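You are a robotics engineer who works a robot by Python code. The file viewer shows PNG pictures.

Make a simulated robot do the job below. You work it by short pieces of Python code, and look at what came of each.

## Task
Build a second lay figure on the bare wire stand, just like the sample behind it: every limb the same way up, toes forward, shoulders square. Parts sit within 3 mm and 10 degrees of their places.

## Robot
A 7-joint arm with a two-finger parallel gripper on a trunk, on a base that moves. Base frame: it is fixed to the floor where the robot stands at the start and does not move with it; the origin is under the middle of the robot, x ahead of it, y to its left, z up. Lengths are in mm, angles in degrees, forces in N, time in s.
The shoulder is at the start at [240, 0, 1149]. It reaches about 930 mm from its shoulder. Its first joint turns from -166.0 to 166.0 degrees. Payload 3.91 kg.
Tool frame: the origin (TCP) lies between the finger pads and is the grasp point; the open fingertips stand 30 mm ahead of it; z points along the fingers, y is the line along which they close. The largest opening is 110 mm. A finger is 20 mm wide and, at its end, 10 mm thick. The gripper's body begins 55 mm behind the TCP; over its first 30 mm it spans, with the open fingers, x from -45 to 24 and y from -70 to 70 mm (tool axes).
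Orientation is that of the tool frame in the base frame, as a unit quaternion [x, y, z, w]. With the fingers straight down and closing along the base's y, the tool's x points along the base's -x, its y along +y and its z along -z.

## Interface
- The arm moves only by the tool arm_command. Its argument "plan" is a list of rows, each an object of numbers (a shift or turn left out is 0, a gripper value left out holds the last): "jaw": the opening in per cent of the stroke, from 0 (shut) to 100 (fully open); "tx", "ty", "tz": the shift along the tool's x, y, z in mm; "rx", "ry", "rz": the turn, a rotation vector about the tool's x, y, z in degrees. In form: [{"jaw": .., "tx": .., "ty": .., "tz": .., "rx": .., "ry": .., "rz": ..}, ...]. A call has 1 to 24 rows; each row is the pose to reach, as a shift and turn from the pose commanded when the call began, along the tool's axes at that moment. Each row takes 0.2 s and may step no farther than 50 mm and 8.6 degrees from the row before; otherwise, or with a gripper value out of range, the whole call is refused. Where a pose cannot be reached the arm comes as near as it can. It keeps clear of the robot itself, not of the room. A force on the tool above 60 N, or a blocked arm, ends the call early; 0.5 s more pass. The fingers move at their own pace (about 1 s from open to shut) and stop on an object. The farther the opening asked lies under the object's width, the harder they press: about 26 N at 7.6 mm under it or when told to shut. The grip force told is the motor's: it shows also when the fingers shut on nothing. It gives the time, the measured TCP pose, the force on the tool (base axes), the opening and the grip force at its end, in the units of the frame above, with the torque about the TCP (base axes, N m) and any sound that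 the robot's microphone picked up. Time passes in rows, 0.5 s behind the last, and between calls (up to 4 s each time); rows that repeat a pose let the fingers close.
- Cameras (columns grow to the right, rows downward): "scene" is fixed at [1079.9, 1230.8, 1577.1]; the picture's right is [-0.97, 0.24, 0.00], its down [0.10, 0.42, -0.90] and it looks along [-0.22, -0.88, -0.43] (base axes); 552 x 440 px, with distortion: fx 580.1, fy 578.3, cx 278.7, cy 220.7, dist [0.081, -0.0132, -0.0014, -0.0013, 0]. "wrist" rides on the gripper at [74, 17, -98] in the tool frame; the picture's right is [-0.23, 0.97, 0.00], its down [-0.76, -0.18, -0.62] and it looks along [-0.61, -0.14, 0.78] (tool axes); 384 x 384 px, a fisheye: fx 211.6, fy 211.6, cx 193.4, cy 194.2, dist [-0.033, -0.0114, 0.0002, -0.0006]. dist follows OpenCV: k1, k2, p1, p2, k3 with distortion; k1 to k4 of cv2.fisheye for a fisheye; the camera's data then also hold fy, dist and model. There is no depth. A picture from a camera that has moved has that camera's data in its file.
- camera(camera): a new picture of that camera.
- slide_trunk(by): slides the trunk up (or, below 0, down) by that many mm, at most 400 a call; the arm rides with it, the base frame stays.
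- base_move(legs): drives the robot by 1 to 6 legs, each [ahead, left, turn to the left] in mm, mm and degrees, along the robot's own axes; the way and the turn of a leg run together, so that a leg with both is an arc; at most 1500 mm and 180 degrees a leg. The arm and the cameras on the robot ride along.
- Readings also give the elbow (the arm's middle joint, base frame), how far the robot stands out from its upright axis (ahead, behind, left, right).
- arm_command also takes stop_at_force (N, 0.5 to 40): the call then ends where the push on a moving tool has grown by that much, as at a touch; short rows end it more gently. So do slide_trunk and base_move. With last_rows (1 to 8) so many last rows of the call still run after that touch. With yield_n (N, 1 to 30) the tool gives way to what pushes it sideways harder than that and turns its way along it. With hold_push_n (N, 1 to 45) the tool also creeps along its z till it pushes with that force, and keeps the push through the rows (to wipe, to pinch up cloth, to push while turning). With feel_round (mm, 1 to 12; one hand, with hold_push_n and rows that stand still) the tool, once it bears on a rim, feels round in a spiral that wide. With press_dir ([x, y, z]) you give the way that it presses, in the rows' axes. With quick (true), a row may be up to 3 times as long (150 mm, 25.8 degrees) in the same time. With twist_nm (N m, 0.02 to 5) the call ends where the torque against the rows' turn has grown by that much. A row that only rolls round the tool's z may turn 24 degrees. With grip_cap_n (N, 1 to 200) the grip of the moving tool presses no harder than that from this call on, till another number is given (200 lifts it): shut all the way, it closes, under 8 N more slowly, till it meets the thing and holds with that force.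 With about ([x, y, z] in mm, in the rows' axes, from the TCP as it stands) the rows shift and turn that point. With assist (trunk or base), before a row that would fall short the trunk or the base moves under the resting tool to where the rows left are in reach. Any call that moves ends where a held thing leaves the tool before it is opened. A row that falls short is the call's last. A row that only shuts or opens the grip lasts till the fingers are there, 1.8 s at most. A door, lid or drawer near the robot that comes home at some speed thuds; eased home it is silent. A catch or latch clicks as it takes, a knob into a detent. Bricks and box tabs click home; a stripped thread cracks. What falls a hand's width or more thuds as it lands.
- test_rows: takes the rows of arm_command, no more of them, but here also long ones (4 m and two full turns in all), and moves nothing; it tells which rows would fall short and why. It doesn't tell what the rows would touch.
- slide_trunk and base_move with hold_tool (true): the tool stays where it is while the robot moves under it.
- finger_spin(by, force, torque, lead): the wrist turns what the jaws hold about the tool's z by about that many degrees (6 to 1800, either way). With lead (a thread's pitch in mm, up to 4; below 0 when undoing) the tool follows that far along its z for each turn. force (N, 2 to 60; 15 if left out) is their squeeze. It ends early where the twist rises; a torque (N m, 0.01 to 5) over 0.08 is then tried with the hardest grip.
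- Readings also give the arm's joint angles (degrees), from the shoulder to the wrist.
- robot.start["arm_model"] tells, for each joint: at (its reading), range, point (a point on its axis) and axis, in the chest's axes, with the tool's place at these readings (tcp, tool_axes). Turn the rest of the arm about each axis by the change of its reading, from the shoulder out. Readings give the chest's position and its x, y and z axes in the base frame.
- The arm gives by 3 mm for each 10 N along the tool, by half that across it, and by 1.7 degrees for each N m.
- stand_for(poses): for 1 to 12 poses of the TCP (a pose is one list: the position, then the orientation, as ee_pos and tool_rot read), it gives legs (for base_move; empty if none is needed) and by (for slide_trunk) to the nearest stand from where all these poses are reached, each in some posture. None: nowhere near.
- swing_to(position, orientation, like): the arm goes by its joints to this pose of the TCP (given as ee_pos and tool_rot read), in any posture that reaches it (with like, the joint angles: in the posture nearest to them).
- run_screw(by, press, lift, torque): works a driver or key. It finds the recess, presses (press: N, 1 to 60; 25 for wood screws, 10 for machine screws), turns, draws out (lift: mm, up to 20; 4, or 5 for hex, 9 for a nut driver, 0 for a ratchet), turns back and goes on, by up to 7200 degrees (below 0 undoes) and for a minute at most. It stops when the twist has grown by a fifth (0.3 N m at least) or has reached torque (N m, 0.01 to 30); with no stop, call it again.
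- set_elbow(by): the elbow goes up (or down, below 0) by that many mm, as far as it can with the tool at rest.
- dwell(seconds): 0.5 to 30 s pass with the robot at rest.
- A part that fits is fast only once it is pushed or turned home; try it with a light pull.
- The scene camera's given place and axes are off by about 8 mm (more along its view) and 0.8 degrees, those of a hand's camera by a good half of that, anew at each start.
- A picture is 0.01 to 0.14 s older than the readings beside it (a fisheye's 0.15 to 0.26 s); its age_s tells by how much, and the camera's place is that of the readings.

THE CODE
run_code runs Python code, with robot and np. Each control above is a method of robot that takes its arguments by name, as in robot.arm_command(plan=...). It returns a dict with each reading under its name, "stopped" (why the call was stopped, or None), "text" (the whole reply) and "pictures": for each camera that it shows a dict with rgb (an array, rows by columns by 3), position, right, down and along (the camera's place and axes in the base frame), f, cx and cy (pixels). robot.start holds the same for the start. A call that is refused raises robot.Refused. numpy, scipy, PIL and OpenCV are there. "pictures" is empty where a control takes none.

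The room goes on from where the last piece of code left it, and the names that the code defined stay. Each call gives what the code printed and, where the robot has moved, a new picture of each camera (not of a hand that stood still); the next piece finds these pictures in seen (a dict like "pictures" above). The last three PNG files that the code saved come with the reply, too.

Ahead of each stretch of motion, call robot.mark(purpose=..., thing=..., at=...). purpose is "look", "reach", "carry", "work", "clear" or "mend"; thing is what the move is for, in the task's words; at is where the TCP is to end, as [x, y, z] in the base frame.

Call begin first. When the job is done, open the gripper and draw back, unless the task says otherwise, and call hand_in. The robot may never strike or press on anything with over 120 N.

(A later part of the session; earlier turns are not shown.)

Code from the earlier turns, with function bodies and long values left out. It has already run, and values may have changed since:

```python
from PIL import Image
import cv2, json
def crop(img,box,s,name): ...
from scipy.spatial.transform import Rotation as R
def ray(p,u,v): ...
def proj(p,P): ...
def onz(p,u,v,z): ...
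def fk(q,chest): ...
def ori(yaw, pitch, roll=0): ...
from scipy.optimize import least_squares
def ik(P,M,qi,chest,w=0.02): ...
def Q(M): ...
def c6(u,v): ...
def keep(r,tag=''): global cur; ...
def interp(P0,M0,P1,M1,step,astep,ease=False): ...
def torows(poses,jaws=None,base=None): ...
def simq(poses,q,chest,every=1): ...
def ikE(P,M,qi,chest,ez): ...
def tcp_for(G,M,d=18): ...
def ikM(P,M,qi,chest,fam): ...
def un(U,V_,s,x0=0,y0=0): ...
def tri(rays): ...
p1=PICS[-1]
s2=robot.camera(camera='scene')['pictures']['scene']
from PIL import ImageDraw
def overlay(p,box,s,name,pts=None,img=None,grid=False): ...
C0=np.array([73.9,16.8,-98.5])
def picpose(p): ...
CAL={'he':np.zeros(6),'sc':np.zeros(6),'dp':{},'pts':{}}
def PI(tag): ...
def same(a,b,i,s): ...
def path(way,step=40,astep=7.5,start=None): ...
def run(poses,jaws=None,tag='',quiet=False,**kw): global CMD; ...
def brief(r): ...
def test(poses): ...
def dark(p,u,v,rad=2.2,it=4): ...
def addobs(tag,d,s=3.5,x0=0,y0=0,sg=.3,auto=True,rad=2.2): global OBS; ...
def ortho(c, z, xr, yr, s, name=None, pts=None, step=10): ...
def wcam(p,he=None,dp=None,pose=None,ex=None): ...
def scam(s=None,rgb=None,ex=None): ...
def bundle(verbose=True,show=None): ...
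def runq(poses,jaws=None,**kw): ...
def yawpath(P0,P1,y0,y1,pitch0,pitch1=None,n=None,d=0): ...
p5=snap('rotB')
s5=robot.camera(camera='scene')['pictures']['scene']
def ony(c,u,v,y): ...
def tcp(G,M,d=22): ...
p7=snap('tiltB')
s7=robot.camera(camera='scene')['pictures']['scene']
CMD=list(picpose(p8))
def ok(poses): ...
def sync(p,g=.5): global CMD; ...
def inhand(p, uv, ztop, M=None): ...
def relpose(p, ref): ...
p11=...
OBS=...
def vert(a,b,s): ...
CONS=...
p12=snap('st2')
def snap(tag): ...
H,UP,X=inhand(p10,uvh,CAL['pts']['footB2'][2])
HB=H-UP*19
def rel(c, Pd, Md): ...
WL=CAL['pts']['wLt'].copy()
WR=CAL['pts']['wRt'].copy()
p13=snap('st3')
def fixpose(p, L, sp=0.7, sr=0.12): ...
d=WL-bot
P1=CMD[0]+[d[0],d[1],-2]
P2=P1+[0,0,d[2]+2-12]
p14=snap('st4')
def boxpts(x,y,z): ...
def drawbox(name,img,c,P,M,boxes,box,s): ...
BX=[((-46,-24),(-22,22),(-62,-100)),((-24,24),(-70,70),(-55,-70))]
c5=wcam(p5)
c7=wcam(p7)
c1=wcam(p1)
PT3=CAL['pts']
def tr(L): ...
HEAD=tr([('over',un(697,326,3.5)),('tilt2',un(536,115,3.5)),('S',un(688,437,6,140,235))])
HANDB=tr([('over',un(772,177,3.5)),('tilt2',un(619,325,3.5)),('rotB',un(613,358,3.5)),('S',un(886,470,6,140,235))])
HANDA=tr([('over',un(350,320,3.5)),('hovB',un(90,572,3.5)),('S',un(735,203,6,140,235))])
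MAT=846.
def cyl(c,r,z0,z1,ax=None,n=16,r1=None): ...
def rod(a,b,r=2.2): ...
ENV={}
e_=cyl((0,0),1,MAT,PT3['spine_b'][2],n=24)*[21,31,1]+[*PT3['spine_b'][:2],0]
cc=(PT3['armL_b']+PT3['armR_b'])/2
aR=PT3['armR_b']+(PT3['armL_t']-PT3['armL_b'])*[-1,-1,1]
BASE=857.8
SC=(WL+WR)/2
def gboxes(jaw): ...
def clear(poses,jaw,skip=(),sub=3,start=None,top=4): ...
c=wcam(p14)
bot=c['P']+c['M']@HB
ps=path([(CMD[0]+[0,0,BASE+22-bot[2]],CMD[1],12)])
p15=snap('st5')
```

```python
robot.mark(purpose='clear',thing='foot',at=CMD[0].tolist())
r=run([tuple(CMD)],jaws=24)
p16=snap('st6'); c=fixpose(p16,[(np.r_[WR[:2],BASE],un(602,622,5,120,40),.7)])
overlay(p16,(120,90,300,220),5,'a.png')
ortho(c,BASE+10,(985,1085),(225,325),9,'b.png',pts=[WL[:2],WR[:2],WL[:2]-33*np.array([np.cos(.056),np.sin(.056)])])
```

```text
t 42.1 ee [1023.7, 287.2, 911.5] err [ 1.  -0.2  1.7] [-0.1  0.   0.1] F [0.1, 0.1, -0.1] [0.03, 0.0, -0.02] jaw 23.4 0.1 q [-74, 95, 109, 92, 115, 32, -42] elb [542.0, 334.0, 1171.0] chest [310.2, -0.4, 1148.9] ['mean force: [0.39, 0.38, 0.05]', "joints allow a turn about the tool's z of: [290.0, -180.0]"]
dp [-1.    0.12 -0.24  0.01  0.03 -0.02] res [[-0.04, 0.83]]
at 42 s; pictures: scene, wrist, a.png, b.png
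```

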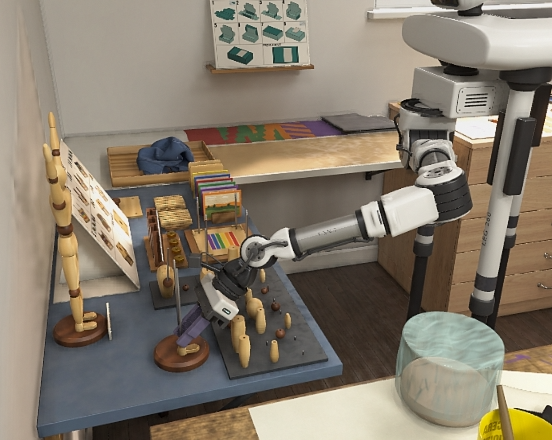

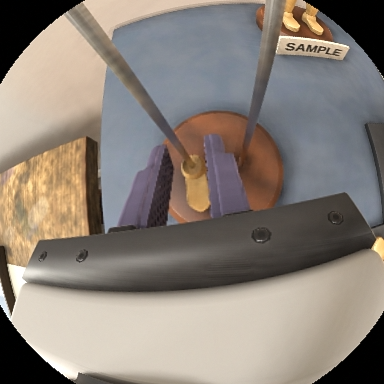

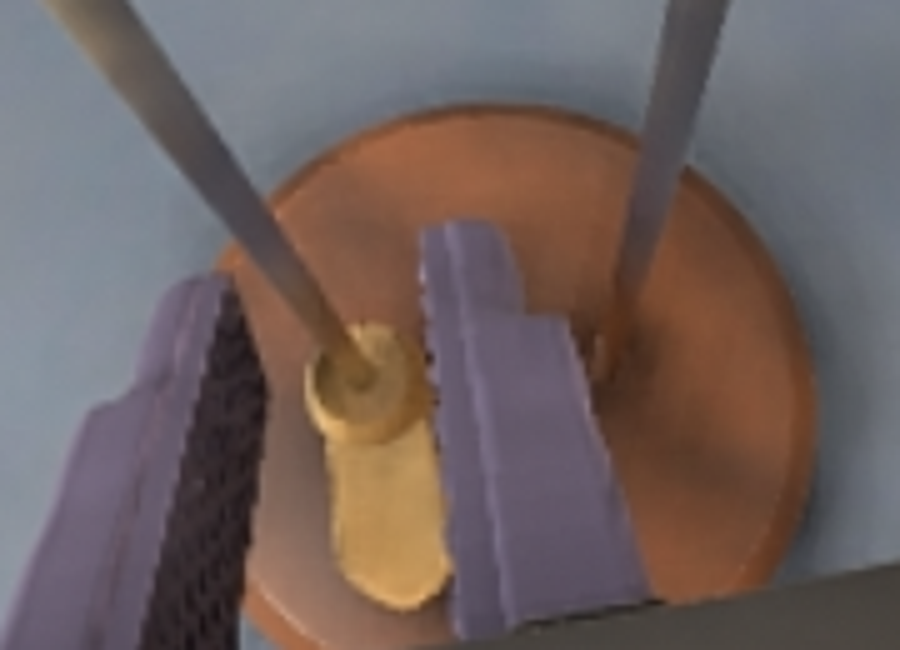

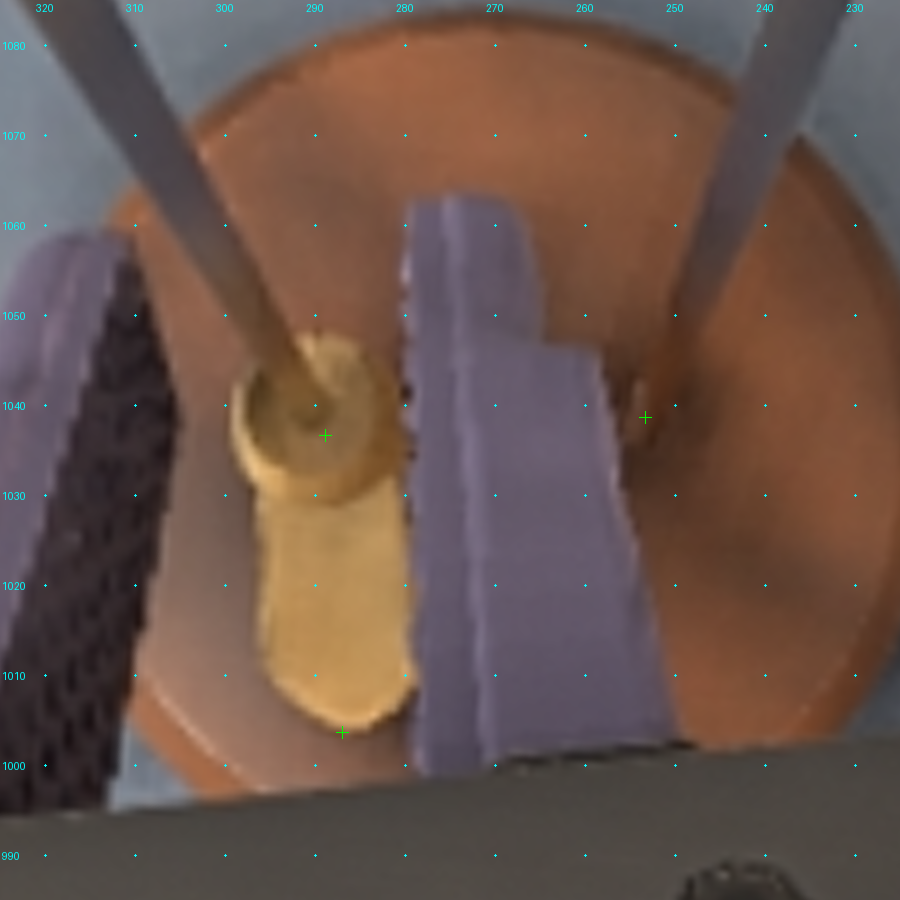

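```python
from scipy.interpolate import PchipInterpolator
def ypr(M,near=0):
    # yaw, pitch, roll for ori(); for a vertical tool the yaw is read from the tool's x
    z=M[:,2]; pit=np.degrees(np.arcsin(np.clip(-z[2],-1,1)))
    if pit>80:
        yw=np.degrees(np.arctan2(M[1,0],M[0,0]))
    else: yw=np.degrees(np.arctan2(z[1],z[0]))
    yw=(yw-near+180)%360-180+near
    D=ori(yw,pit).T@M; return yw,pit,np.degrees(np.arctan2(D[1,0],D[0,0]))
def flow(way,d=22,step=42,astep=8.0,near=0,ease=(18,18),start=None):
    # way: (grip point, yaw, pitch[, roll]); a smooth path from the commanded pose, slower at both ends
    P0,M0=start or CMD; y0=ypr(M0,near); K=[np.r_[P0+M0[:,2]*d,y0]]+[np.r_[w[0],w[1],w[2],w[3] if len(w)>3 else 0] for w in way]; K=np.array(K,float)
    s=np.r_[0,np.cumsum(np.maximum(np.linalg.norm(np.diff(K[:,:3],axis=0),axis=1),1.5*np.linalg.norm(np.diff(K[:,3:],axis=0),axis=1))+1e-3)]
    F=PchipInterpolator(s,K); ss=np.linspace(0,s[-1],240); E0=M0@ori(*y0).T
    def pose(t):
        k=F(t); M=R.from_rotvec(R.from_matrix(E0).as_rotvec()*(1-t/s[-1])).as_matrix()@ori(*k[3:]); return k[:3]-M[:,2]*d,M
    ps=[pose(t) for t in ss]; dP=np.array([np.linalg.norm(a[0]-b[0]) for a,b in zip(ps,ps[1:])]); dA=np.array([np.degrees(R.from_matrix(a[1].T@b[1]).magnitude()) for a,b in zip(ps,ps[1:])])
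    L=np.cumsum(dP); v=np.minimum(step,np.minimum(ease[0]+.6*L,ease[1]+.6*(L[-1]-L)))
    m=np.r_[0,np.cumsum(np.maximum(dP/v,dA/astep)+1e-9)]; n=max(1,int(np.ceil(m[-1])))
    return [pose(np.interp(m[-1]*i/n,m,ss)) for i in range(1,n+1)]
def Gnow(d=22): return CMD[0]+CMD[1][:,2]*d
def footenv(W): return np.vstack([cyl(W,10,BASE,BASE+19),cyl(W-[14,0,0],9.5,BASE,BASE+10),cyl(W-[25,0,0],9.5,BASE,BASE+10)])
ENV['footL']=footenv(WL)
FA=PT3['footA'].copy(); G=Gnow()
ps=flow([(G+[-22,-2,38],5,46),((965,235,1000),-35,62),((935,140,985),-140,88),((927.5,109.7,945),-176,90),((927.5,109.7,885),-176,90)])
print(len(ps))
if clear(ps,27,skip=('footA',))>0 and ok(ps):
    robot.mark(purpose='clear',thing='foot',at=ps[2][0].tolist())
    run(ps[:3],jaws=26,quiet=True)
    robot.mark(purpose='reach',thing='foot',at=[927.5,109.7,879.5])
    run(ps[3:],jaws=30); p17=snap('preA')
    overlay(p17,(0,0,384,260),3.5,'a.png',proj(wcam(p17),list(CAL['pts'].values())))
```

```text
28
clear [('thighB', (3.8, 'motor', 0.0)), ('wR', (4.6, 'gL', 0.0)), ('wL', (11.0, 'fL', 0.02)), ('footL', (12.8, 'fR', 0.0))]
TEST: would fall short: row 22, 23, 24 (row 22: joint 6, 7 at its end (1 is at the shoulder); short by 5.0 mm and 52.0 degrees; another posture of the arm reaches the last pose; with assist the robot looks for a place from which the rows are in reach)
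at 42 s; pictures: scene, wrist
```

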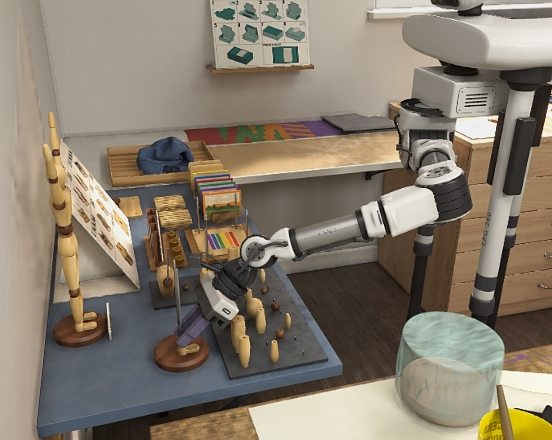

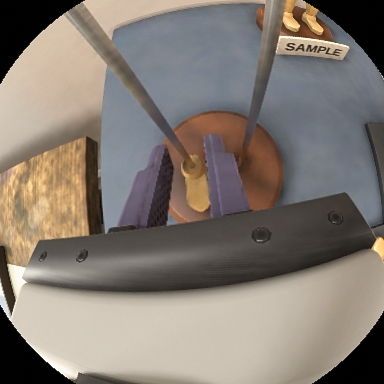

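```python
def torows(poses,jaws=None,base=None):
    P0,M0=base or CMD; rows=[]; prev=np.zeros(3)
    for i,(P,M) in enumerate(poses):
        t=M0.T@(P-P0); rv=np.degrees(R.from_matrix(M0.T@M).as_rotvec()); a=np.linalg.norm(rv)
        if a>90:
            alt=rv*(a-360)/a
            if np.linalg.norm(alt-prev)<np.linalg.norm(rv-prev): rv=alt
        prev=rv
        row=dict(tx=t[0],ty=t[1],tz=t[2],rx=rv[0],ry=rv[1],rz=rv[2]); row={k:round(float(v),3) for k,v in row.items()}
        if jaws is not None and jaws[i] is not None: row['jaw']=float(np.clip(jaws[i]/1.1,0,100))
        rows.append(row)
    return rows
if ok(ps):
    robot.mark(purpose='clear',thing='foot',at=ps[2][0].tolist())
    run(ps[:4],jaws=26,quiet=True)
    robot.mark(purpose='reach',thing='foot',at=[927.5,109.7,879.5])
    run(ps[4:],jaws=30); p17=snap('preA')
    overlay(p17,(0,0,384,260),3.5,'a.png',proj(wcam(p17),list(CAL['pts'].values())))
```

```text
t 49.0 ee [928.0, 110.2, 907.2] err [0.5 0.5 0.2] [ 0.  -0.   0.2] F [0.1, -0.1, 0.3] [0.06, -0.01, 0.0] jaw 30.4 0.0 q [-60, 94, 99, 97, 87, 81, 139] elb [619.0, 294.0, 1171.0] chest [310.2, -0.4, 1149.1] ["joints allow a turn about the tool's z of: [30.0, -310.0]"]
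at 49 s; pictures: scene, wrist, a.png
```

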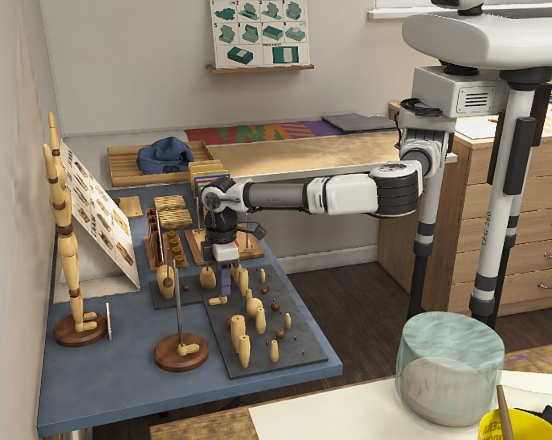

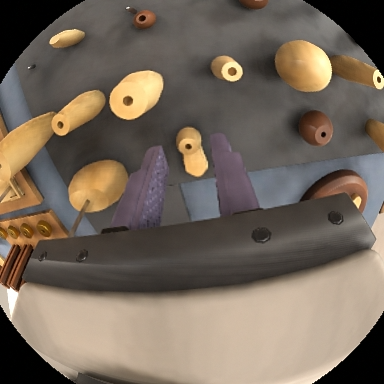

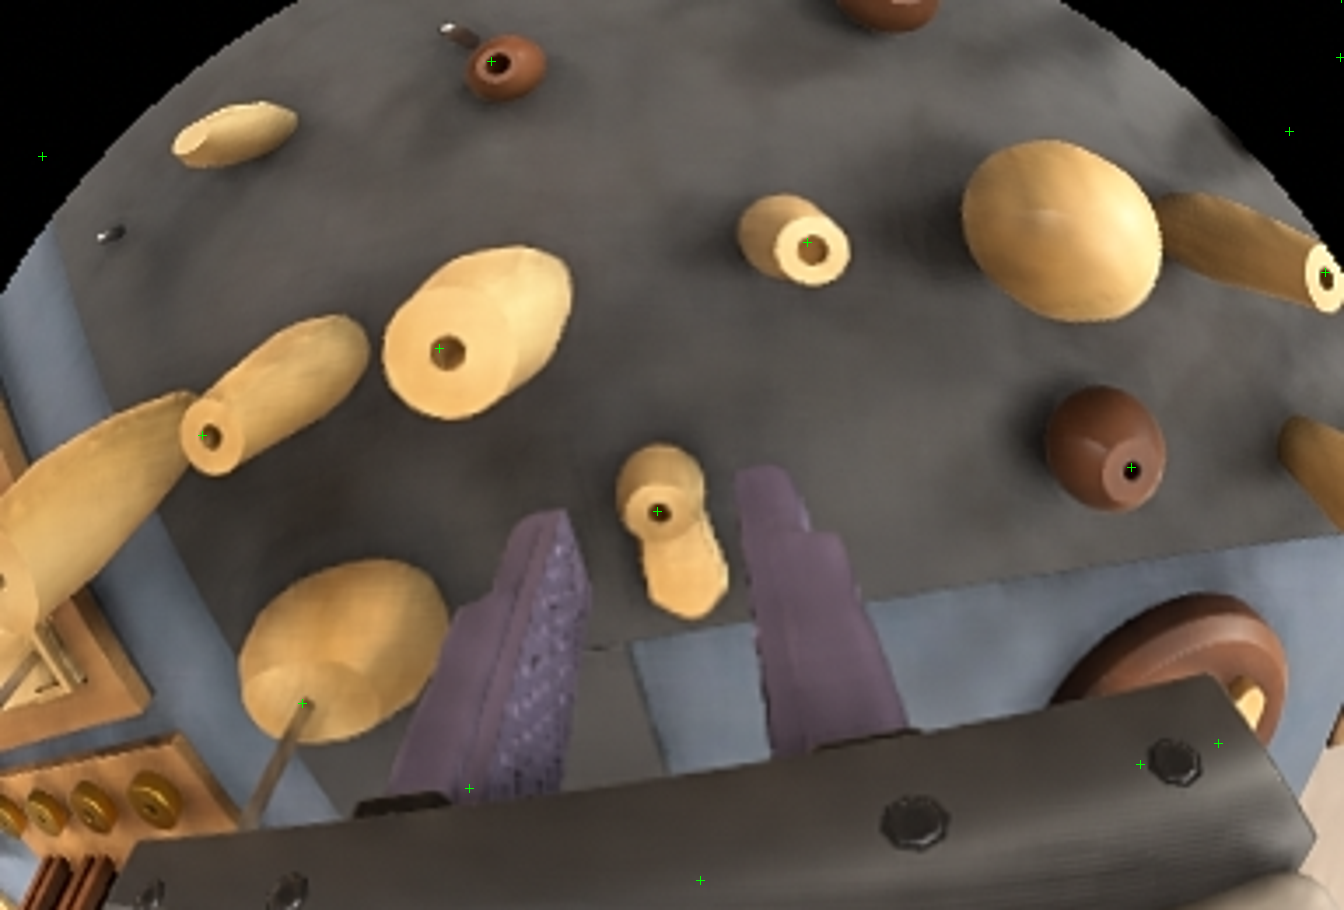

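```python
addobs('preA',{'shinA':(448,352),'farmA':(813,249)},rad=6.5)
addobs('preA',{'footA':(658,512),'uarmA':(210,437),'elbA':(498,63),'waist':(1132,470),'uarmB':(1326,279)},rad=4)
addobs('preA',{'spine_b':(307,705)},auto=False,sg=.6)
addobs('preA',{'handA':(190,145)},auto=False,sg=.6); addobs('over',{'handA':(349,322)},auto=False,sg=.9); OBS.append(('S','handA',*un(734,205,6,140,235),.7))
addobs('tilt2',{'handB':(619,325)},auto=False,sg=.5); addobs('rotB',{'handB':(613,358)},auto=False,sg=.5); addobs('preB',{'handB':(358,697)},auto=False,sg=.6); addobs('tiltB',{'handB':(615,329)},auto=False,sg=.5)
CONS.append(same('handA','handB',2,.3))
bundle(False,['footA','shinA','farmA','uarmA','elbA','waist','handA','handB','spine_b','wLt','wRt','thighA','shinB','thighB'])
c=wcam(p17); FA=CAL['pts']['footA']; d=FA-c['P']; print(d)
Pg=CMD[0]+[d[0]-1,d[1],879.6-c['P'][2]]
run(path([(Pg,CMD[1],10)]),quiet=True)
run([tuple(CMD)],jaws=0)
p18=snap('gripA'); overlay(p18,(140,110,240,210),8,'a.png')
```

```text
he [-11.17   1.49   2.54   0.14  -0.3   -0.18] [0.36 0.28 0.76 0.14 0.14 0.11] 
sc [-3.03  7.49  3.23 -0.24  0.42  0.49] ex [28.34  9.68  0.23 -0.13  0.19 -0.28] [0.61 0.2  0.2  0.45 0.45 0.42] cost 77.4
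backB rms 0.17 [ 0.51 -0.43 -0.68  0.02  0.04 -0.08] []
gripB rms 0.07 [-0.37 -0.22 -0.17 -0.    0.01 -0.  ] []
hovB rms 0.22 [-0.09 -0.4   0.42 -0.21 -0.01  0.04] []
over rms 0.3 [-0.54  0.83 -0.44  0.14  0.16  0.06] []
preA rms 0.09 [-0.47 -0.39  0.51 -0.03  0.02  0.11] []
preB rms 0.27 [ 0.08  0.5  -0.33  0.02 -0.01  0.  ] []
rotB rms 0.21 [ 0.55 -0.06 -0.04 -0.    0.02 -0.12] []
setB rms 0.24 [ 0.4  -0.37  1.   -0.09 -0.07  0.14] []
st1 rms 0.18 [-0.13  0.12  0.2  -0.    0.02 -0.06] []
st2 rms 0.16 [-0.14 -0.09 -0.17  0.07  0.03 -0.02] []
tilt2 rms 0.2 [ 0.11  0.45 -1.33  0.11  0.07  0.04] []
tiltB rms 0.22 [ 0.11  0.23  0.96  0.04 -0.08 -0.01] []
S rms 0.26 [0. 0. 0. 0. 0. 0.] []
footA [929.8 109.6 863.8] [0.5 0.4 0.9]
shinA [878.4  92.2 913.6] [0.4 0.5 0.9]
farmA [875.5 142.  890.6] [0.4 0.3 0.7]
uarmA [881.7  42.1 901. ] [0.5 0.6 0.8]
elbA [830.   95.5 860.9] [0.4 0.4 0.9]
waist [924.8 213.3 872.4] [0.4 0.3 0.8]
handA [823.4  37.3 877.4] [0.7 0.8 0.9]
handB [809.6 237.7 877.4] [0.3 0.3 0.8]
spine_b [953.1  21.1 883.8] [0.8 1.1 1.4]
wLt [1036.7  289.1 1047. ] [0.7 0.4 0.9]
wRt [1038.8  253.5 1047. ] [0.7 0.4 0.9]
thighA [884.3  -7.4 923.6] [0.7 0.9 0.9]
shinB [923.6 344.8 913.6] [0.6 0.6 0.9]
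thighB [925.9 295.5 923.6] [0.8 0.3 0.9]
[  2.79746278  -0.82355304 -43.91423015]
t 51.5 ee [930.3, 108.6, 879.5] err [ 1.  -0.3  0.6] [ 0.  -0.   0.4] F [-0.1, 0.5, 0.4] [-0.01, 0.01, 0.01] jaw 18.3 14.4 q [-59, 92, 101, 96, 89, 79, 139] elb [625.0, 294.0, 1155.0] chest [310.3, -0.4, 1149.0] ['mean force: [-0.06, -0.14, -0.04]', "joints allow a turn about the tool's z of: [30.0, -310.0]"]
at 52 s; pictures: scene, wrist, a.png
```

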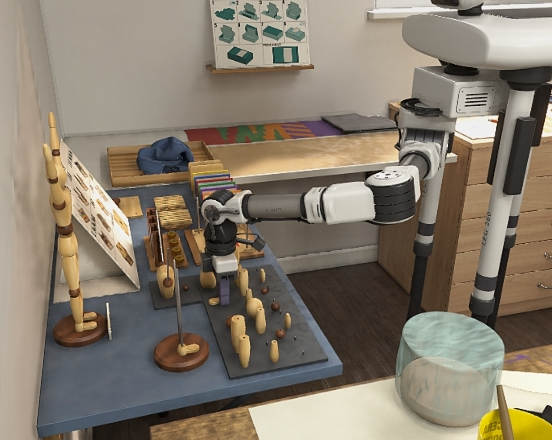

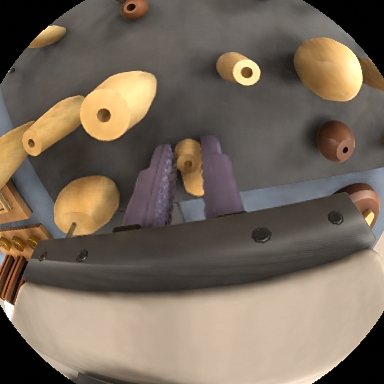

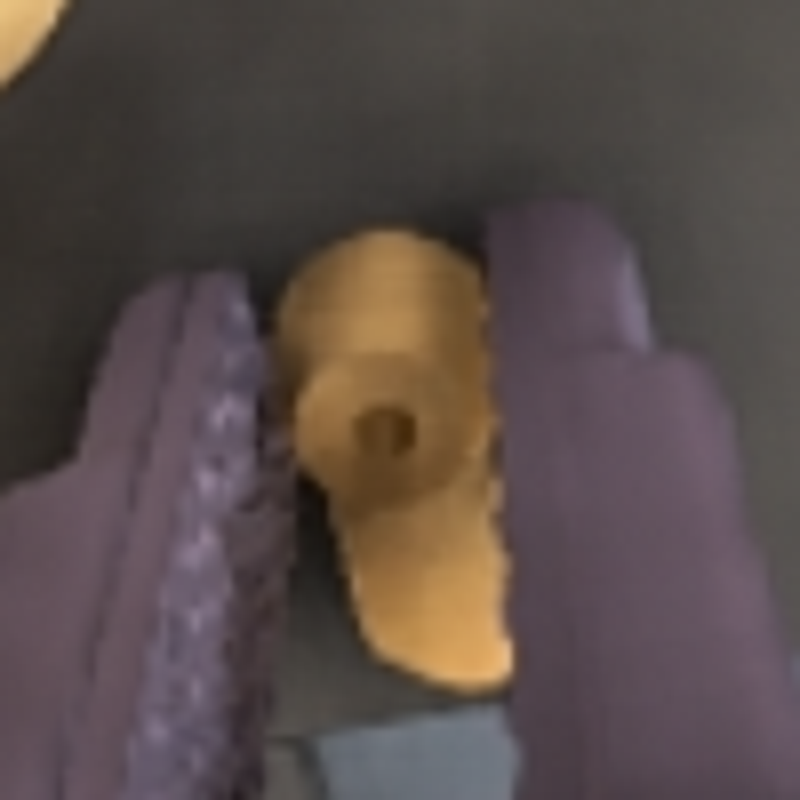

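```python
_gb=gboxes; HELDBOX={}
def gboxes(jaw): return {**_gb(jaw),**HELDBOX}
ENV.pop('footA'); ENV['handA']=cyl(PT3['handA'],8.5,MAT,878); ENV['handB']=cyl(PT3['handB'],8.5,MAT,878)
HELDBOX={'held':((-34,10),(-10,10),(15,34))}
G=Gnow(); Gs=np.array([788,135,G[2]])
ps=flow([(G+[0,0,25],-176,90),(G+[-4,3,72],-168,90),((865,128,G[2]+82),-105,90),((797,135,G[2]+55),-42,90),(Gs+[0,0,20],-30,90),(Gs+[0,0,6],-30,90)],near=-176,ease=(10,12))
G2=Gs+[0,0,4.5]
ps2=[(tcp(Gs,ori(-30,90)),ori(-30,90))]+yawpath(Gs+[0,0,5],Gs+[0,0,6.5],-30,-30,90,45,d=22)
if clear(ps,19)>0 and ok(ps+ps2):
    robot.mark(purpose='carry',thing='foot',at=ps2[0][0].tolist())
    run(ps,quiet=True); run(path([ps2[0]+(3,)]),stop_at_force=5)
    p19=snap('setA')
```

```text
clear [('pins', (11.4, 'fR', 0.98)), ('shinA', (14.8, 'held', 0.38)), ('kneeA', (16.5, 'fR', 0.98)), ('head', (31.0, 'held', 0.58))]
t 57.1 ee [787.8, 132.3, 880.7] err [-0.2 -2.7  1.8] [0.1 0.2 0.1] F [-0.4, -0.3, 0.2] [-0.01, 0.01, 0.0] jaw 18.5 13.5 q [-77, 103, 108, 123, 88, 68, -13] elb [522.0, 338.0, 1219.0] chest [310.3, -0.4, 1149.0] ["joints allow a turn about the tool's z of: [180.0, -160.0]"]
at 57 s; pictures: scene, wrist
```

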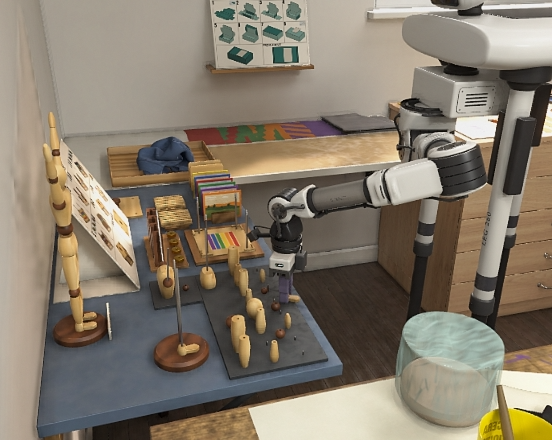

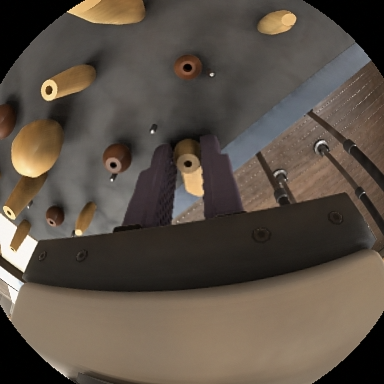

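```python
HR=dict(shinA=2.2,shinB=2.2)
def autofix(p,names,sg=.35,show=True,maxmove=4):
    c=wcam(p,dp=np.zeros(6)); L=[]
    for k in names:
        X=CAL['pts'][k]; uv=proj(c,X)[0]; dist=np.linalg.norm(X-c['position']); rad=max(1.8,2.2*211/dist*1.25)
        u,v=dark(p,*uv,rad+1.5,3); u,v=dark(p,u,v,rad,4)
        if np.hypot(u-uv[0],v-uv[1])<maxmove+rad*.3: L.append((X,(u,v),sg))
        else: print('skip',k)
    return fixpose(p,L,sp=1.0)
c=autofix(p19,['elbA','kneeA','farmA'])
print(c['P'],CMD[0],p19['position']-c['M']@C0)
overlay(p19,(0,0,384,260),3.5,'a.png',proj(c,list(CAL['pts'].values())))
c18=autofix(p18,['shinA','farmA','uarmA','waist']); print(c18['P'])
```

```text
dp [ 0.37  1.34  0.12 -0.05 -0.04  0.13] res [[-0.25, 0.08], [0.67, -0.25], [-0.4, 0.1]]
[788.34692221 134.12535754 880.66177521] [788.         135.         878.85986549] [788.10573328 133.06619024 880.30714346]
dp [-0.42  0.07 -0.51  0.11  0.    0.12] res [[-0.33, 0.12], [0.11, -0.32], [0.6, 0.08], [0.03, 0.05]]
[929.51836153 109.25650021 878.50221521]
at 57 s; pictures: a.png
```

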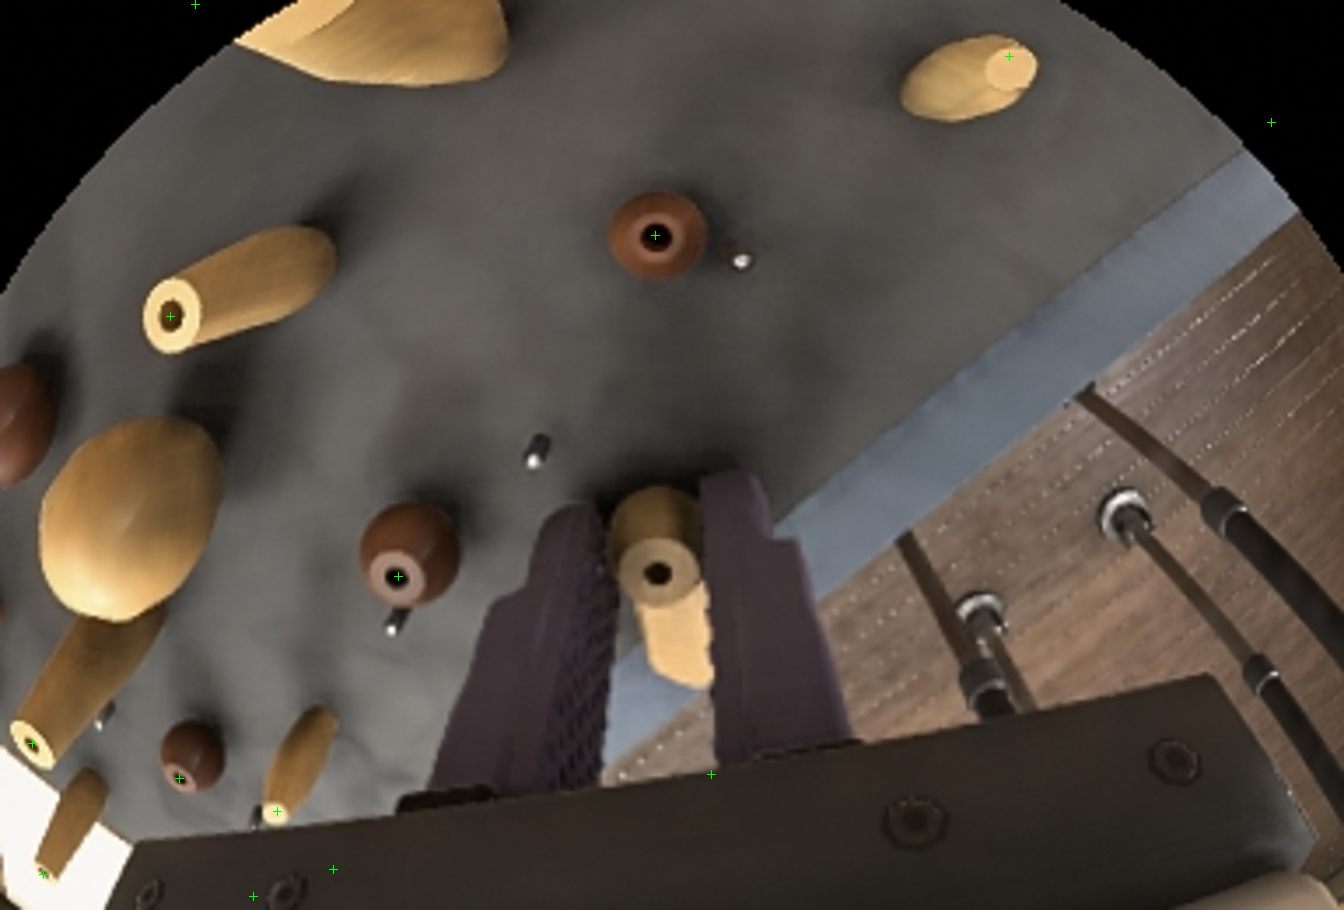

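```python
def resync(c,g=.8):
    global CMD
    dP=c['P']-CMD[0]; dR=R.from_matrix(c['M']@CMD[1].T).as_rotvec(); print('resync',dP.round(2),np.degrees(dR).round(2))
    CMD=[CMD[0]+g*dP,R.from_rotvec(.5*dR).as_matrix()@CMD[1]]
addobs('setA',{'elbA':(656,236),'farmA':(171,316),'kneeA':(397,577)},rad=4.5); addobs('setA',{'handA':(1011,67)},auto=False,sg=.5); addobs('setA',{'uarmB':(32,744)},rad=2.5)
c=wcam(p19); resync(c,1)
uv=dark(p19,*un(657,572,3.5),4.5); hz=864.2+c['P'][2]-878.7; X=onz(c,*uv,hz); tipf=onz(c,*un(703,689,3.5),hz-10); yw=np.degrees(np.arctan2(*(X-tipf)[[1,0]])); print(X,yw)
Gs=np.array([X[0],X[1],857.])
run([(CMD[0]+[0,0,-1.7],CMD[1])],quiet=True)
robot.mark(purpose='reach',thing='foot',at=tcp(Gs+[0,0,4.5],ori(-27,45)).tolist())
ps=yawpath(Gs+[0,0,5.5],Gs+[1,-.5,5.5],-30,-27,90,45,d=22)
HELDBOX={}
if clear(ps,30)>0 and ok(ps):
    run([tuple(CMD)],jaws=31,quiet=True); run(ps)
    p20=snap('tiltA'); c=autofix(p20,['elbA','kneeA','farmA'])
    overlay(p20,(0,0,384,260),3.5,'a.png',proj(c,list(CAL['pts'].values())))
    print('lowest corner',c['P']+c['M']@[-10,0,28.5])
```

```text
resync [ 0.35 -0.87  1.8 ] [-0.06  0.16  0.24]
[788.15037658 134.34911164 866.16177521] -28.378909490222583
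clear [('pins', (9.3, 'fR', 0.38)), ('kneeA', (10.7, 'fR', 0.92)), ('elbA', (33.0, 'fL', 0.92)), ('head', (48.5, 'gR', 0.0))]
t 60.2 ee [775.8, 140.1, 877.7] err [ 0.5 -0.8 -0.4] [-0.  -0.  -0.2] F [0.1, 0.0, 0.6] [0.02, -0.03, 0.02] jaw 30.5 0.1 q [-109, 86, 112, 135, 112, 33, -4] elb [325.0, 350.0, 1113.0] chest [310.3, -0.4, 1149.1] ["joints allow a turn about the tool's z of: [240.0, -120.0]"]
skip farmA
dp [-0.33  1.51 -1.1  -0.02  0.01  0.08] res [[-0.34, -0.09], [0.29, 0.2]]
lowest corner [786.82237691 135.22016957 849.73078854]
at 60 s; pictures: scene, wrist, a.png
```

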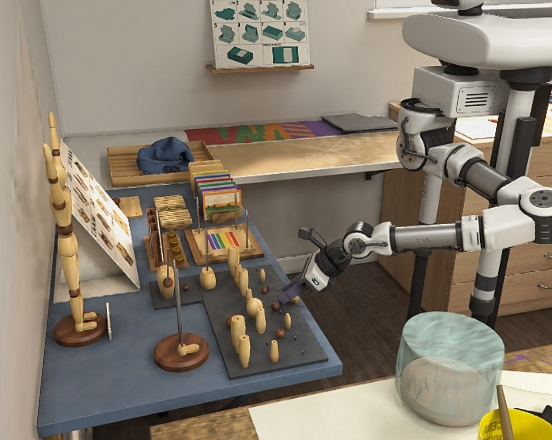

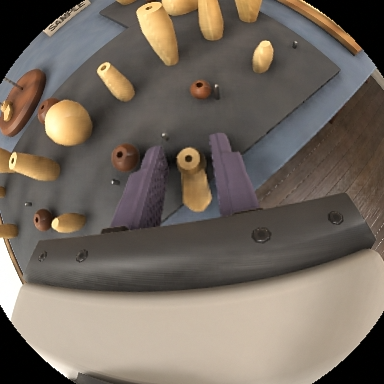

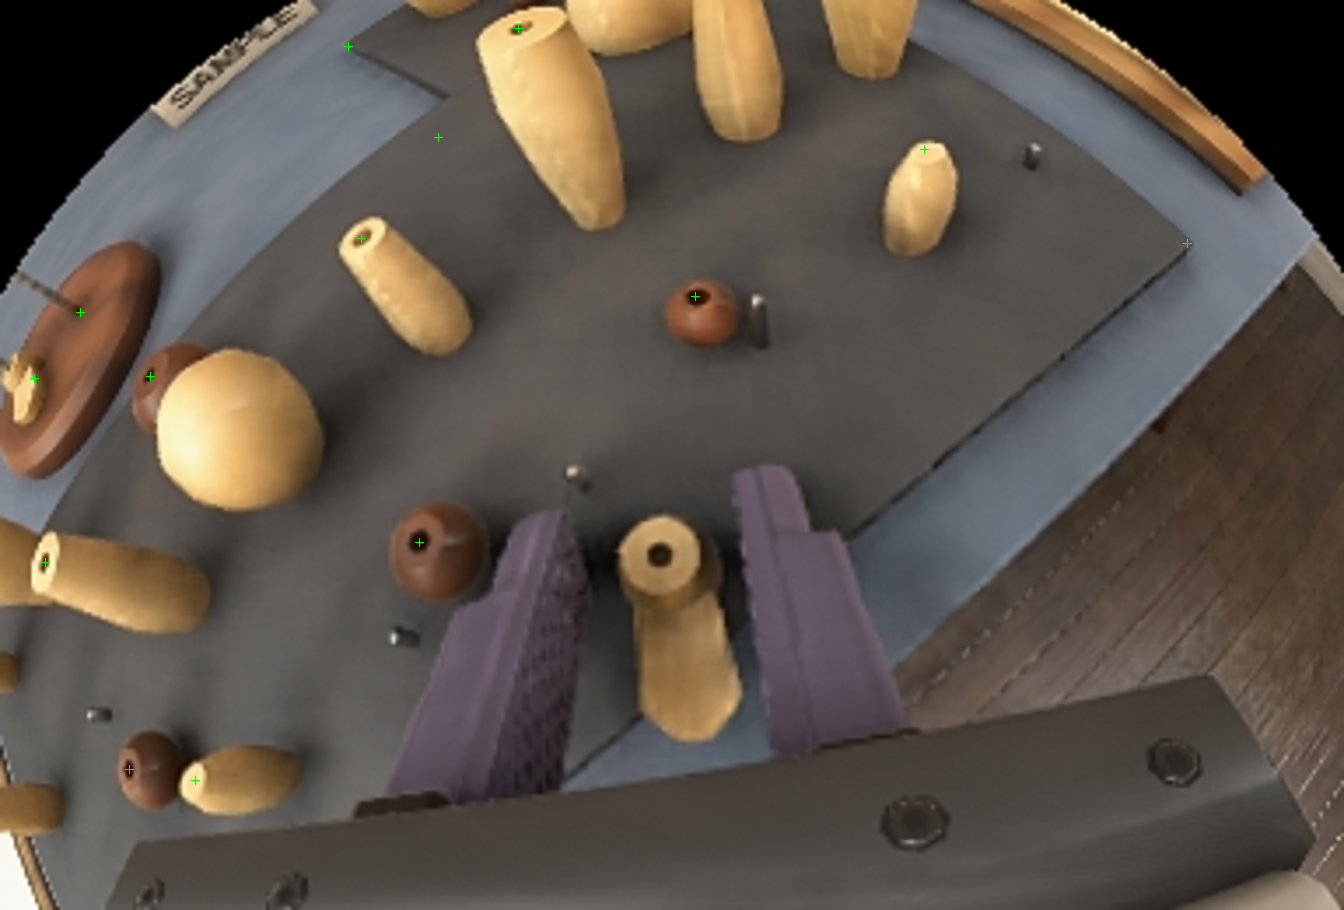

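```python
run([tuple(CMD)],jaws=0)
p21=snap('grip2A'); c=autofix(p21,['elbA','kneeA','kneeB','uarmB','waist']); resync(c)
uv=dark(p21,*un(658,553,3.5),4.5); H,UP,X=inhand(p21,uv,864.6); HB=H-UP*19; print(uv,H,UP,X)
overlay(p21,(140,110,240,220),8,'b.png',[uv])
WL=CAL['pts']['wLt'].copy(); WR=CAL['pts']['wRt'].copy()
def gfor(W,M,gap,d=22):
    # grip point that puts the held part's lower hole gap mm over W
    return W+np.array([0,0,gap])-M@HB+M[:,2]*d
HELDBOX={'held':((-35,12),(-10,10),(0,38))}
G=Gnow(); Ge=gfor(WR,ori(3,45),6)
ps=flow([(G+[0,0,30],-27,45),((820,150,970),-22,45),((940,215,1062),-5,45),(Ge+[-25,-4,6],2,45),(Ge,3,45)],ease=(14,10))
if clear(ps,19,skip=('wR',))>0 and ok(ps+[(ps[-1][0]-[0,0,195],ps[-1][1])]):
    robot.mark(purpose='carry',thing='foot',at=(ps[-1][0]-[0,0,195]).tolist())
    run(ps); p22=snap('fR1')
    overlay(p22,(105,115,225,215),8,'a.png',proj(wcam(p22),[WL,WR]))
```

```text
t 61.1 ee [775.9, 140.2, 877.6] err [ 0.6 -0.7 -0.5] [ 0.1 -0.  -0.1] F [0.6, 0.3, 0.5] [0.0, 0.03, 0.0] jaw 18.6 17.0 q [-109, 86, 112, 135, 112, 33, -4] elb [325.0, 350.0, 1113.0] chest [310.3, -0.4, 1149.0] ['mean force: [0.19, -0.04, 0.06]', "joints allow a turn about the tool's z of: [240.0, -120.0]"]
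dp [ 0.29  1.01 -1.15 -0.05  0.02  0.12] res [[-0.42, -0.17], [0.34, 0.05], [-0.04, 0.09], [0.08, 0.08], [0.06, 0.04]]
resync [ 0.58 -0.11 -1.2 ] [-0.01 -0.04 -0.02]
(np.float64(187.48706370963524), np.float64(159.5374175998873)) [ 0.57153654 -0.09615225 17.91947263] [ 7.07558577e-01 -1.12729580e-04 -7.06654687e-01] [787.56959959 134.94396996 864.6       ]
clear [('pins', (8.3, 'held', 0.0)), ('kneeA', (16.3, 'fR', 0.0)), ('wL', (16.7, 'fR', 0.97)), ('elbA', (25.9, 'held', 0.0))]
t 63.9 ee [1026.0, 254.8, 1084.4] err [0.3 2.1 0.1] [-0.   0.1  0.1] F [-0.5, 0.2, -0.8] [-0.02, -0.01, -0.04] jaw 18.4 16.7 q [-76, 103, 90, 95, 98, 48, -31] elb [529.0, 332.0, 1227.0] chest [310.4, -0.4, 1149.0] ["joints allow a turn about the tool's z of: [200.0, -180.0]"]
at 64 s; pictures: scene, wrist, b.png, a.png
```

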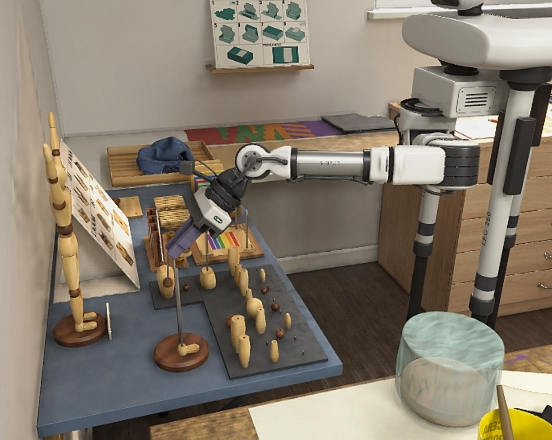

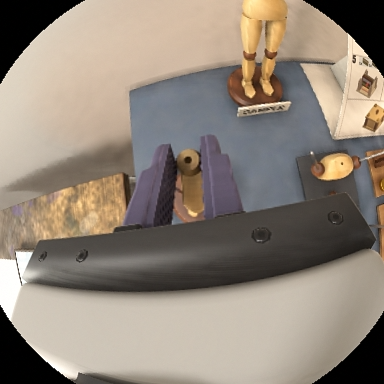

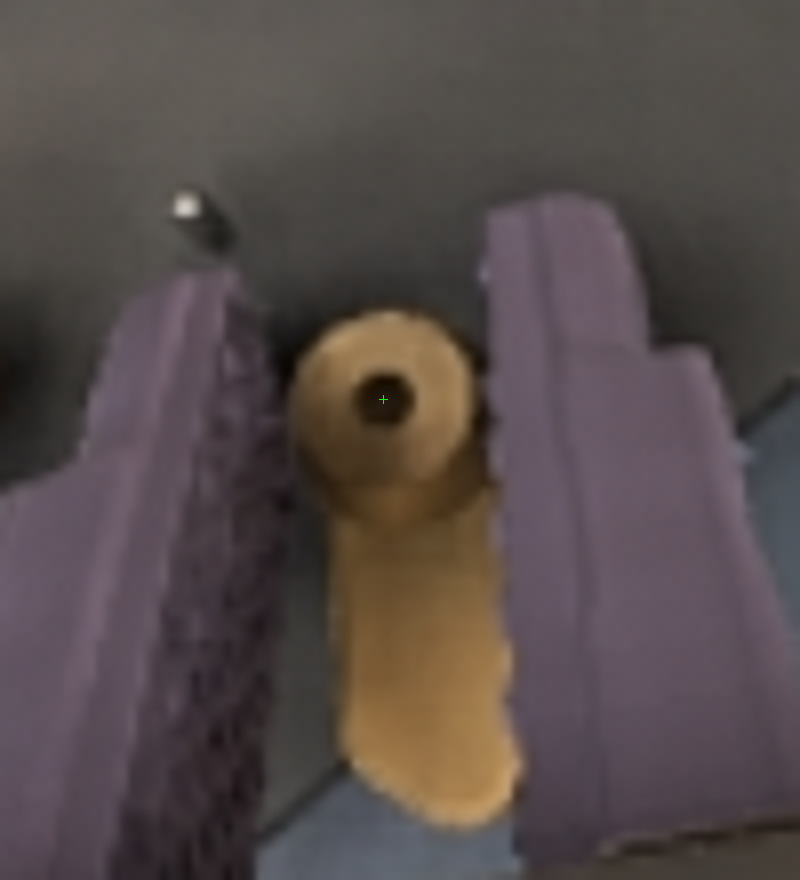

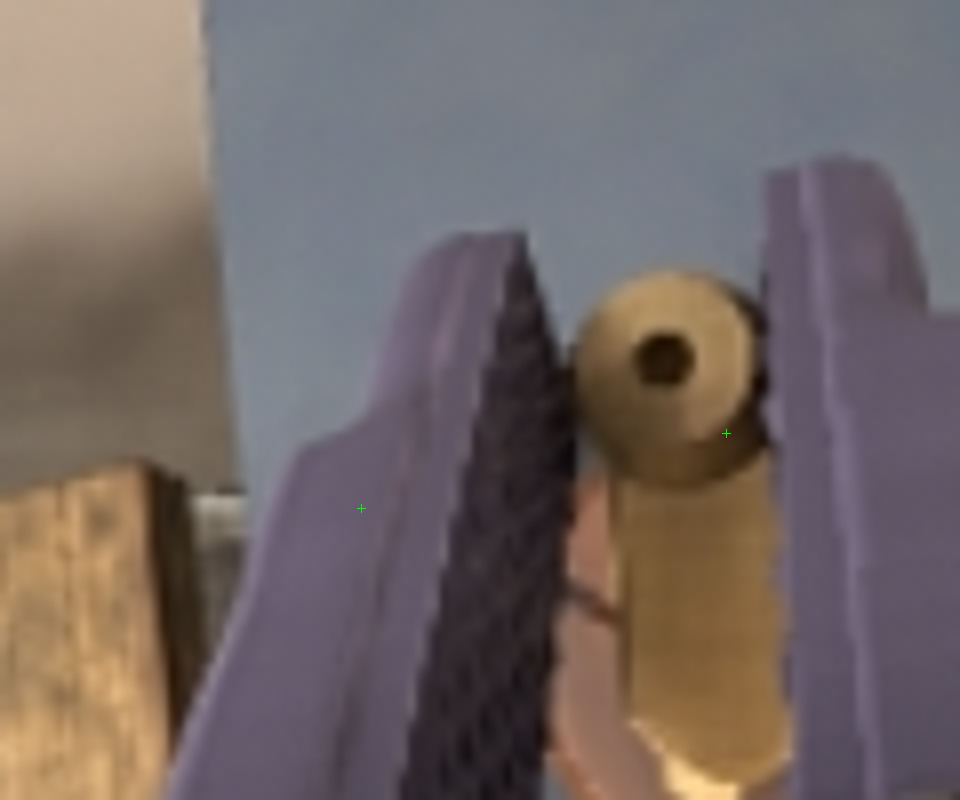

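```python
def gray(p): return cv2.cvtColor(p['rgb'],cv2.COLOR_RGB2GRAY).astype(np.float32)
def match(cr,cn,X,half=6,search=4,nrm=(0,0,1)):
    # patch round X in reference camera cr, warped by a plane through X, sought in camera cn
    uv=proj(cn,X)[0]; g=np.arange(-half,half+1.); nrm=np.array(nrm,float)
    ds=np.array([ray(cn,uv[0]+a,uv[1]+b)[1] for a,b in[(0,0),(half,0),(0,half),(-half,0),(0,-half)]]); o=cn['position']
    Pn=o+ds*(((X-o)@nrm)/(ds@nrm))[:,None]; ur=proj(cr,Pn); A=np.stack([ur[1]-ur[3],ur[2]-ur[4]],1)/(2*half)
    U,W=np.meshgrid(g,g); T=cv2.remap(gray(cr),(ur[0,0]+A[0,0]*U+A[0,1]*W).astype(np.float32),(ur[0,1]+A[1,0]*U+A[1,1]*W).astype(np.float32),cv2.INTER_CUBIC)
    T=T-T.mean(); T/=np.linalg.norm(T)+1e-9; G=gray(cn)
    def sc_(d):
        I=cv2.remap(G,(uv[0]+d[0]+U).astype(np.float32),(uv[1]+d[1]+W).astype(np.float32),cv2.INTER_CUBIC); I=I-I.mean(); return float((I*T).sum()/(np.linalg.norm(I)+1e-9))
    best=np.zeros(2)
    for st,n_ in((1,search),(.25,3),(.0625,3)):
        cand=[best+st*np.array([a,b]) for a in range(-n_,n_+1) for b in range(-n_,n_+1)]; v=[sc_(d) for d in cand]; best=cand[int(np.argmax(v))]
    return uv+best,max(v)
c13=wcam(p13); c12=wcam(p12); c11=wcam(p11)
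mask=np.zeros((384,384),np.uint8); cv2.circle(mask,(193,194),205,255,-1); mask[185:]=0; mask[125:,110:255]=0
fe=cv2.goodFeaturesToTrack(gray(p13),60,.01,9,mask=mask).reshape(-1,2)
LM=[]
for u,v in fe:
    best=None
    for z in (840,852,865,880,900,920,950,985,1020):
        X=onz(c13,u,v,z); uv,s=match(c13,c11,X,search=3)
        if best is None or s>best[1]: best=(uv,s,X)
    X,e=tri([ray(c13,u,v),ray(c11,*best[0])]); X=onz(c13,u,v,X[2]); uv2,s2_=match(c13,c12,X,search=2); e2=np.linalg.norm(uv2-proj(c12,X)[0])
    if best[1]>.85 and max(e)<.6 and e2<.6 and s2_>.93: LM.append(X)
print(len(LM),np.round(LM))
def lmfix(p,LM,cr,extra=[],sg=.35,thr=.9):
    cn=wcam(p,dp=np.zeros(6)); L=list(extra)
    for X in LM:
        u,v=proj(cn,X)[0]
        if not(8<u<375 and 8<v<190) or np.hypot(u-193,v-194)>210: continue
        uv,s=match(cr,cn,X,search=3)
        if s>thr: L.append((X,uv,sg))
    c=fixpose(p,L,sp=1.0); e=np.linalg.norm(proj(c,[l[0] for l in L])-[l[1] for l in L],axis=1)
    if (e>.8).any(): c=fixpose(p,[l for l,x in zip(L,e) if x<=.8],sp=1.0)
    return c
c=lmfix(p22,LM,c13); bot=c['P']+c['M']@HB; print('to go',(WR-bot).round(2))
```

```text
7 [[1185.   89.  865.]
 [1304.   12.  837.]
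 [1204.  124.  864.]
 [1291.  405.  834.]
 [1049.   87.  905.]
 [1224.  135.  864.]
 [1081.   99.  847.]]
dp [-1.53 -0.73  0.72  0.02  0.   -0.24] res [[0.07, 0.05], [0.19, 0.07], [0.14, -0.13], [-0.24, -0.37], [0.26, -0.11], [-0.29, 0.57]]
to go [ 0.89 -0.19 -6.93]
at 64 s; pictures: none, as the robot has not moved
```

```python
def thread(c,W,depth=12,axis=np.array([0,0,1.]),stop=3):
    bot=c['P']+c['M']@HB; d=W-bot; along=d@axis; lat=d-along*axis; print('lateral',lat.round(2),'gap',round(-along,1))
    P1=CMD[0]+lat+axis*min(0,along+4); P2=CMD[0]+d-axis*depth
    return run(path([(P1,CMD[1]),(P2,CMD[1],2.5)]),stop_at_force=stop)
r=thread(c,WR,14)
p23=snap('fR2'); overlay(p23,(105,115,225,215),8,'a.png',proj(wcam(p23),[WL,WR]))
```

```text
lateral [ 0.89 -0.19  0.  ] gap 6.9
t 66.1 ee [1025.3, 253.8, 1065.6] err [-1.3  1.3  2.2] [-0.   0.1  0.1] F [-1.0, -0.5, 0.9] [0.0, -0.03, 0.0] jaw 18.4 16.7 q [-76, 101, 91, 96, 101, 47, -32] elb [530.0, 335.0, 1219.0] chest [310.3, -0.4, 1149.0] ["joints allow a turn about the tool's z of: [200.0, -180.0]"]
at 66 s; pictures: scene, wrist, a.png
```

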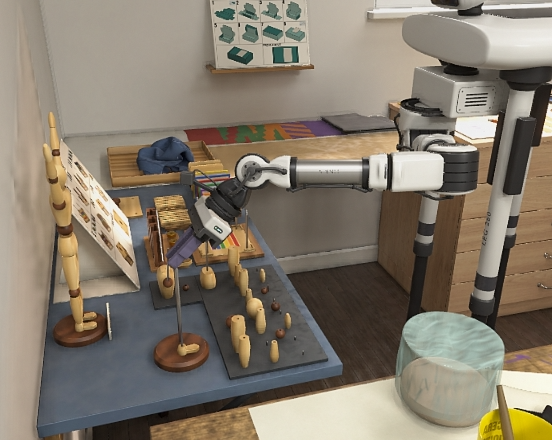

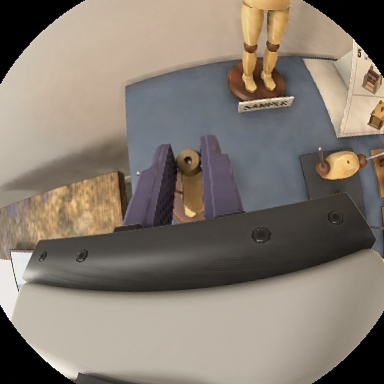

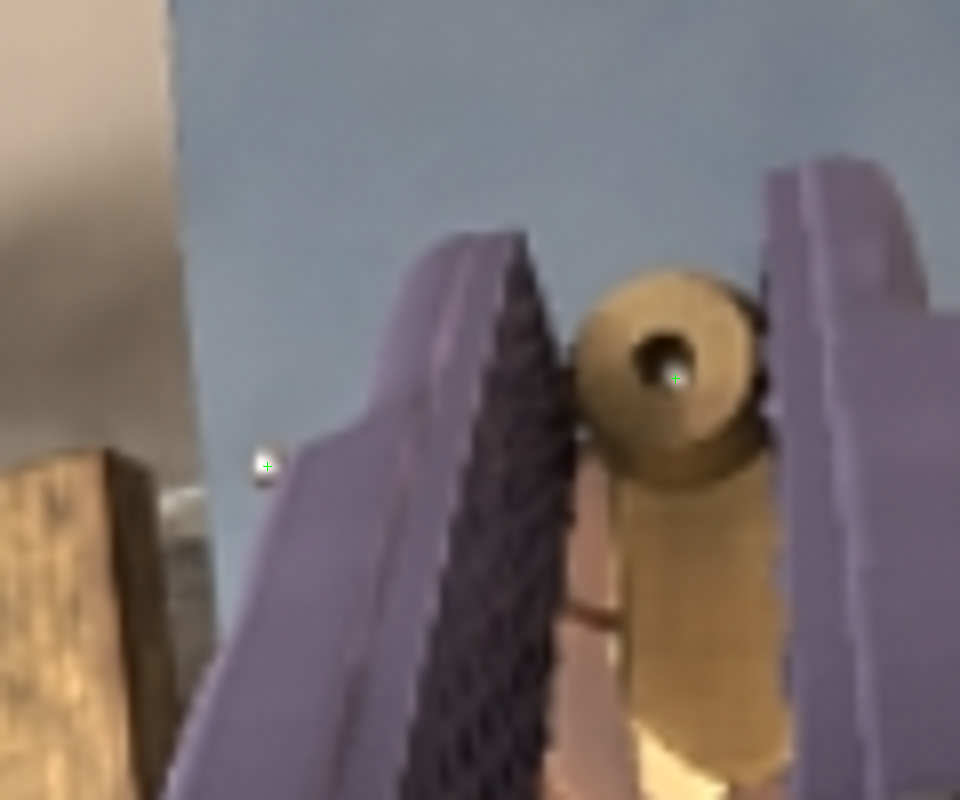

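```python
c21=wcam(p21); tipf=onz(c21,*un(462,826,8,140,110),855); print('toe dir in hand',np.degrees(np.arctan2(*(X*0+c21['P']+c21['M']@H-tipf)[[1,0]]))-ypr(c21['M'])[0])
c=wcam(p23); bot=c['P']+c['M']@HB; print(bot)
HELDBOX={}
Pe=CMD[0]+[0,0,BASE+1.0-bot[2]]
ps=path([(Pe+[0,0,6],CMD[1],12),(Pe,CMD[1],3)])
if clear(ps,19,skip=('wR',))>0:
    r=run(ps,stop_at_force=5)
    p24=snap('fR3'); overlay(p24,(100,70,280,220),5,'a.png')
    print(wcam(p24)['P']+wcam(p24)['M']@HB)
```

```text
toe dir in hand -0.9709074142330785
[1038.79302749  253.35053165 1033.58515958]
clear [('base', (2.9, 'fR', 0.98)), ('wL', (6.0, 'gR', 0.13)), ('footL', (6.2, 'fR', 0.89)), ('thighB', (7.8, 'wrist', 0.98))]
t 73.6 ee [1027.1, 252.7, 889.5] err [0.5 0.2 0.9] [-0.   0.1  0.1] F [0.0, 0.7, 0.5] [-0.01, 0.0, -0.01] jaw 18.4 16.5 q [-74, 87, 104, 94, 122, 37, -40] elb [544.0, 334.0, 1125.0] chest [310.3, -0.4, 1149.3] ["joints allow a turn about the tool's z of: [290.0, -180.0]"]
[1040.23099376  253.24223862  858.04301435]
at 74 s; pictures: scene, wrist, a.png
```

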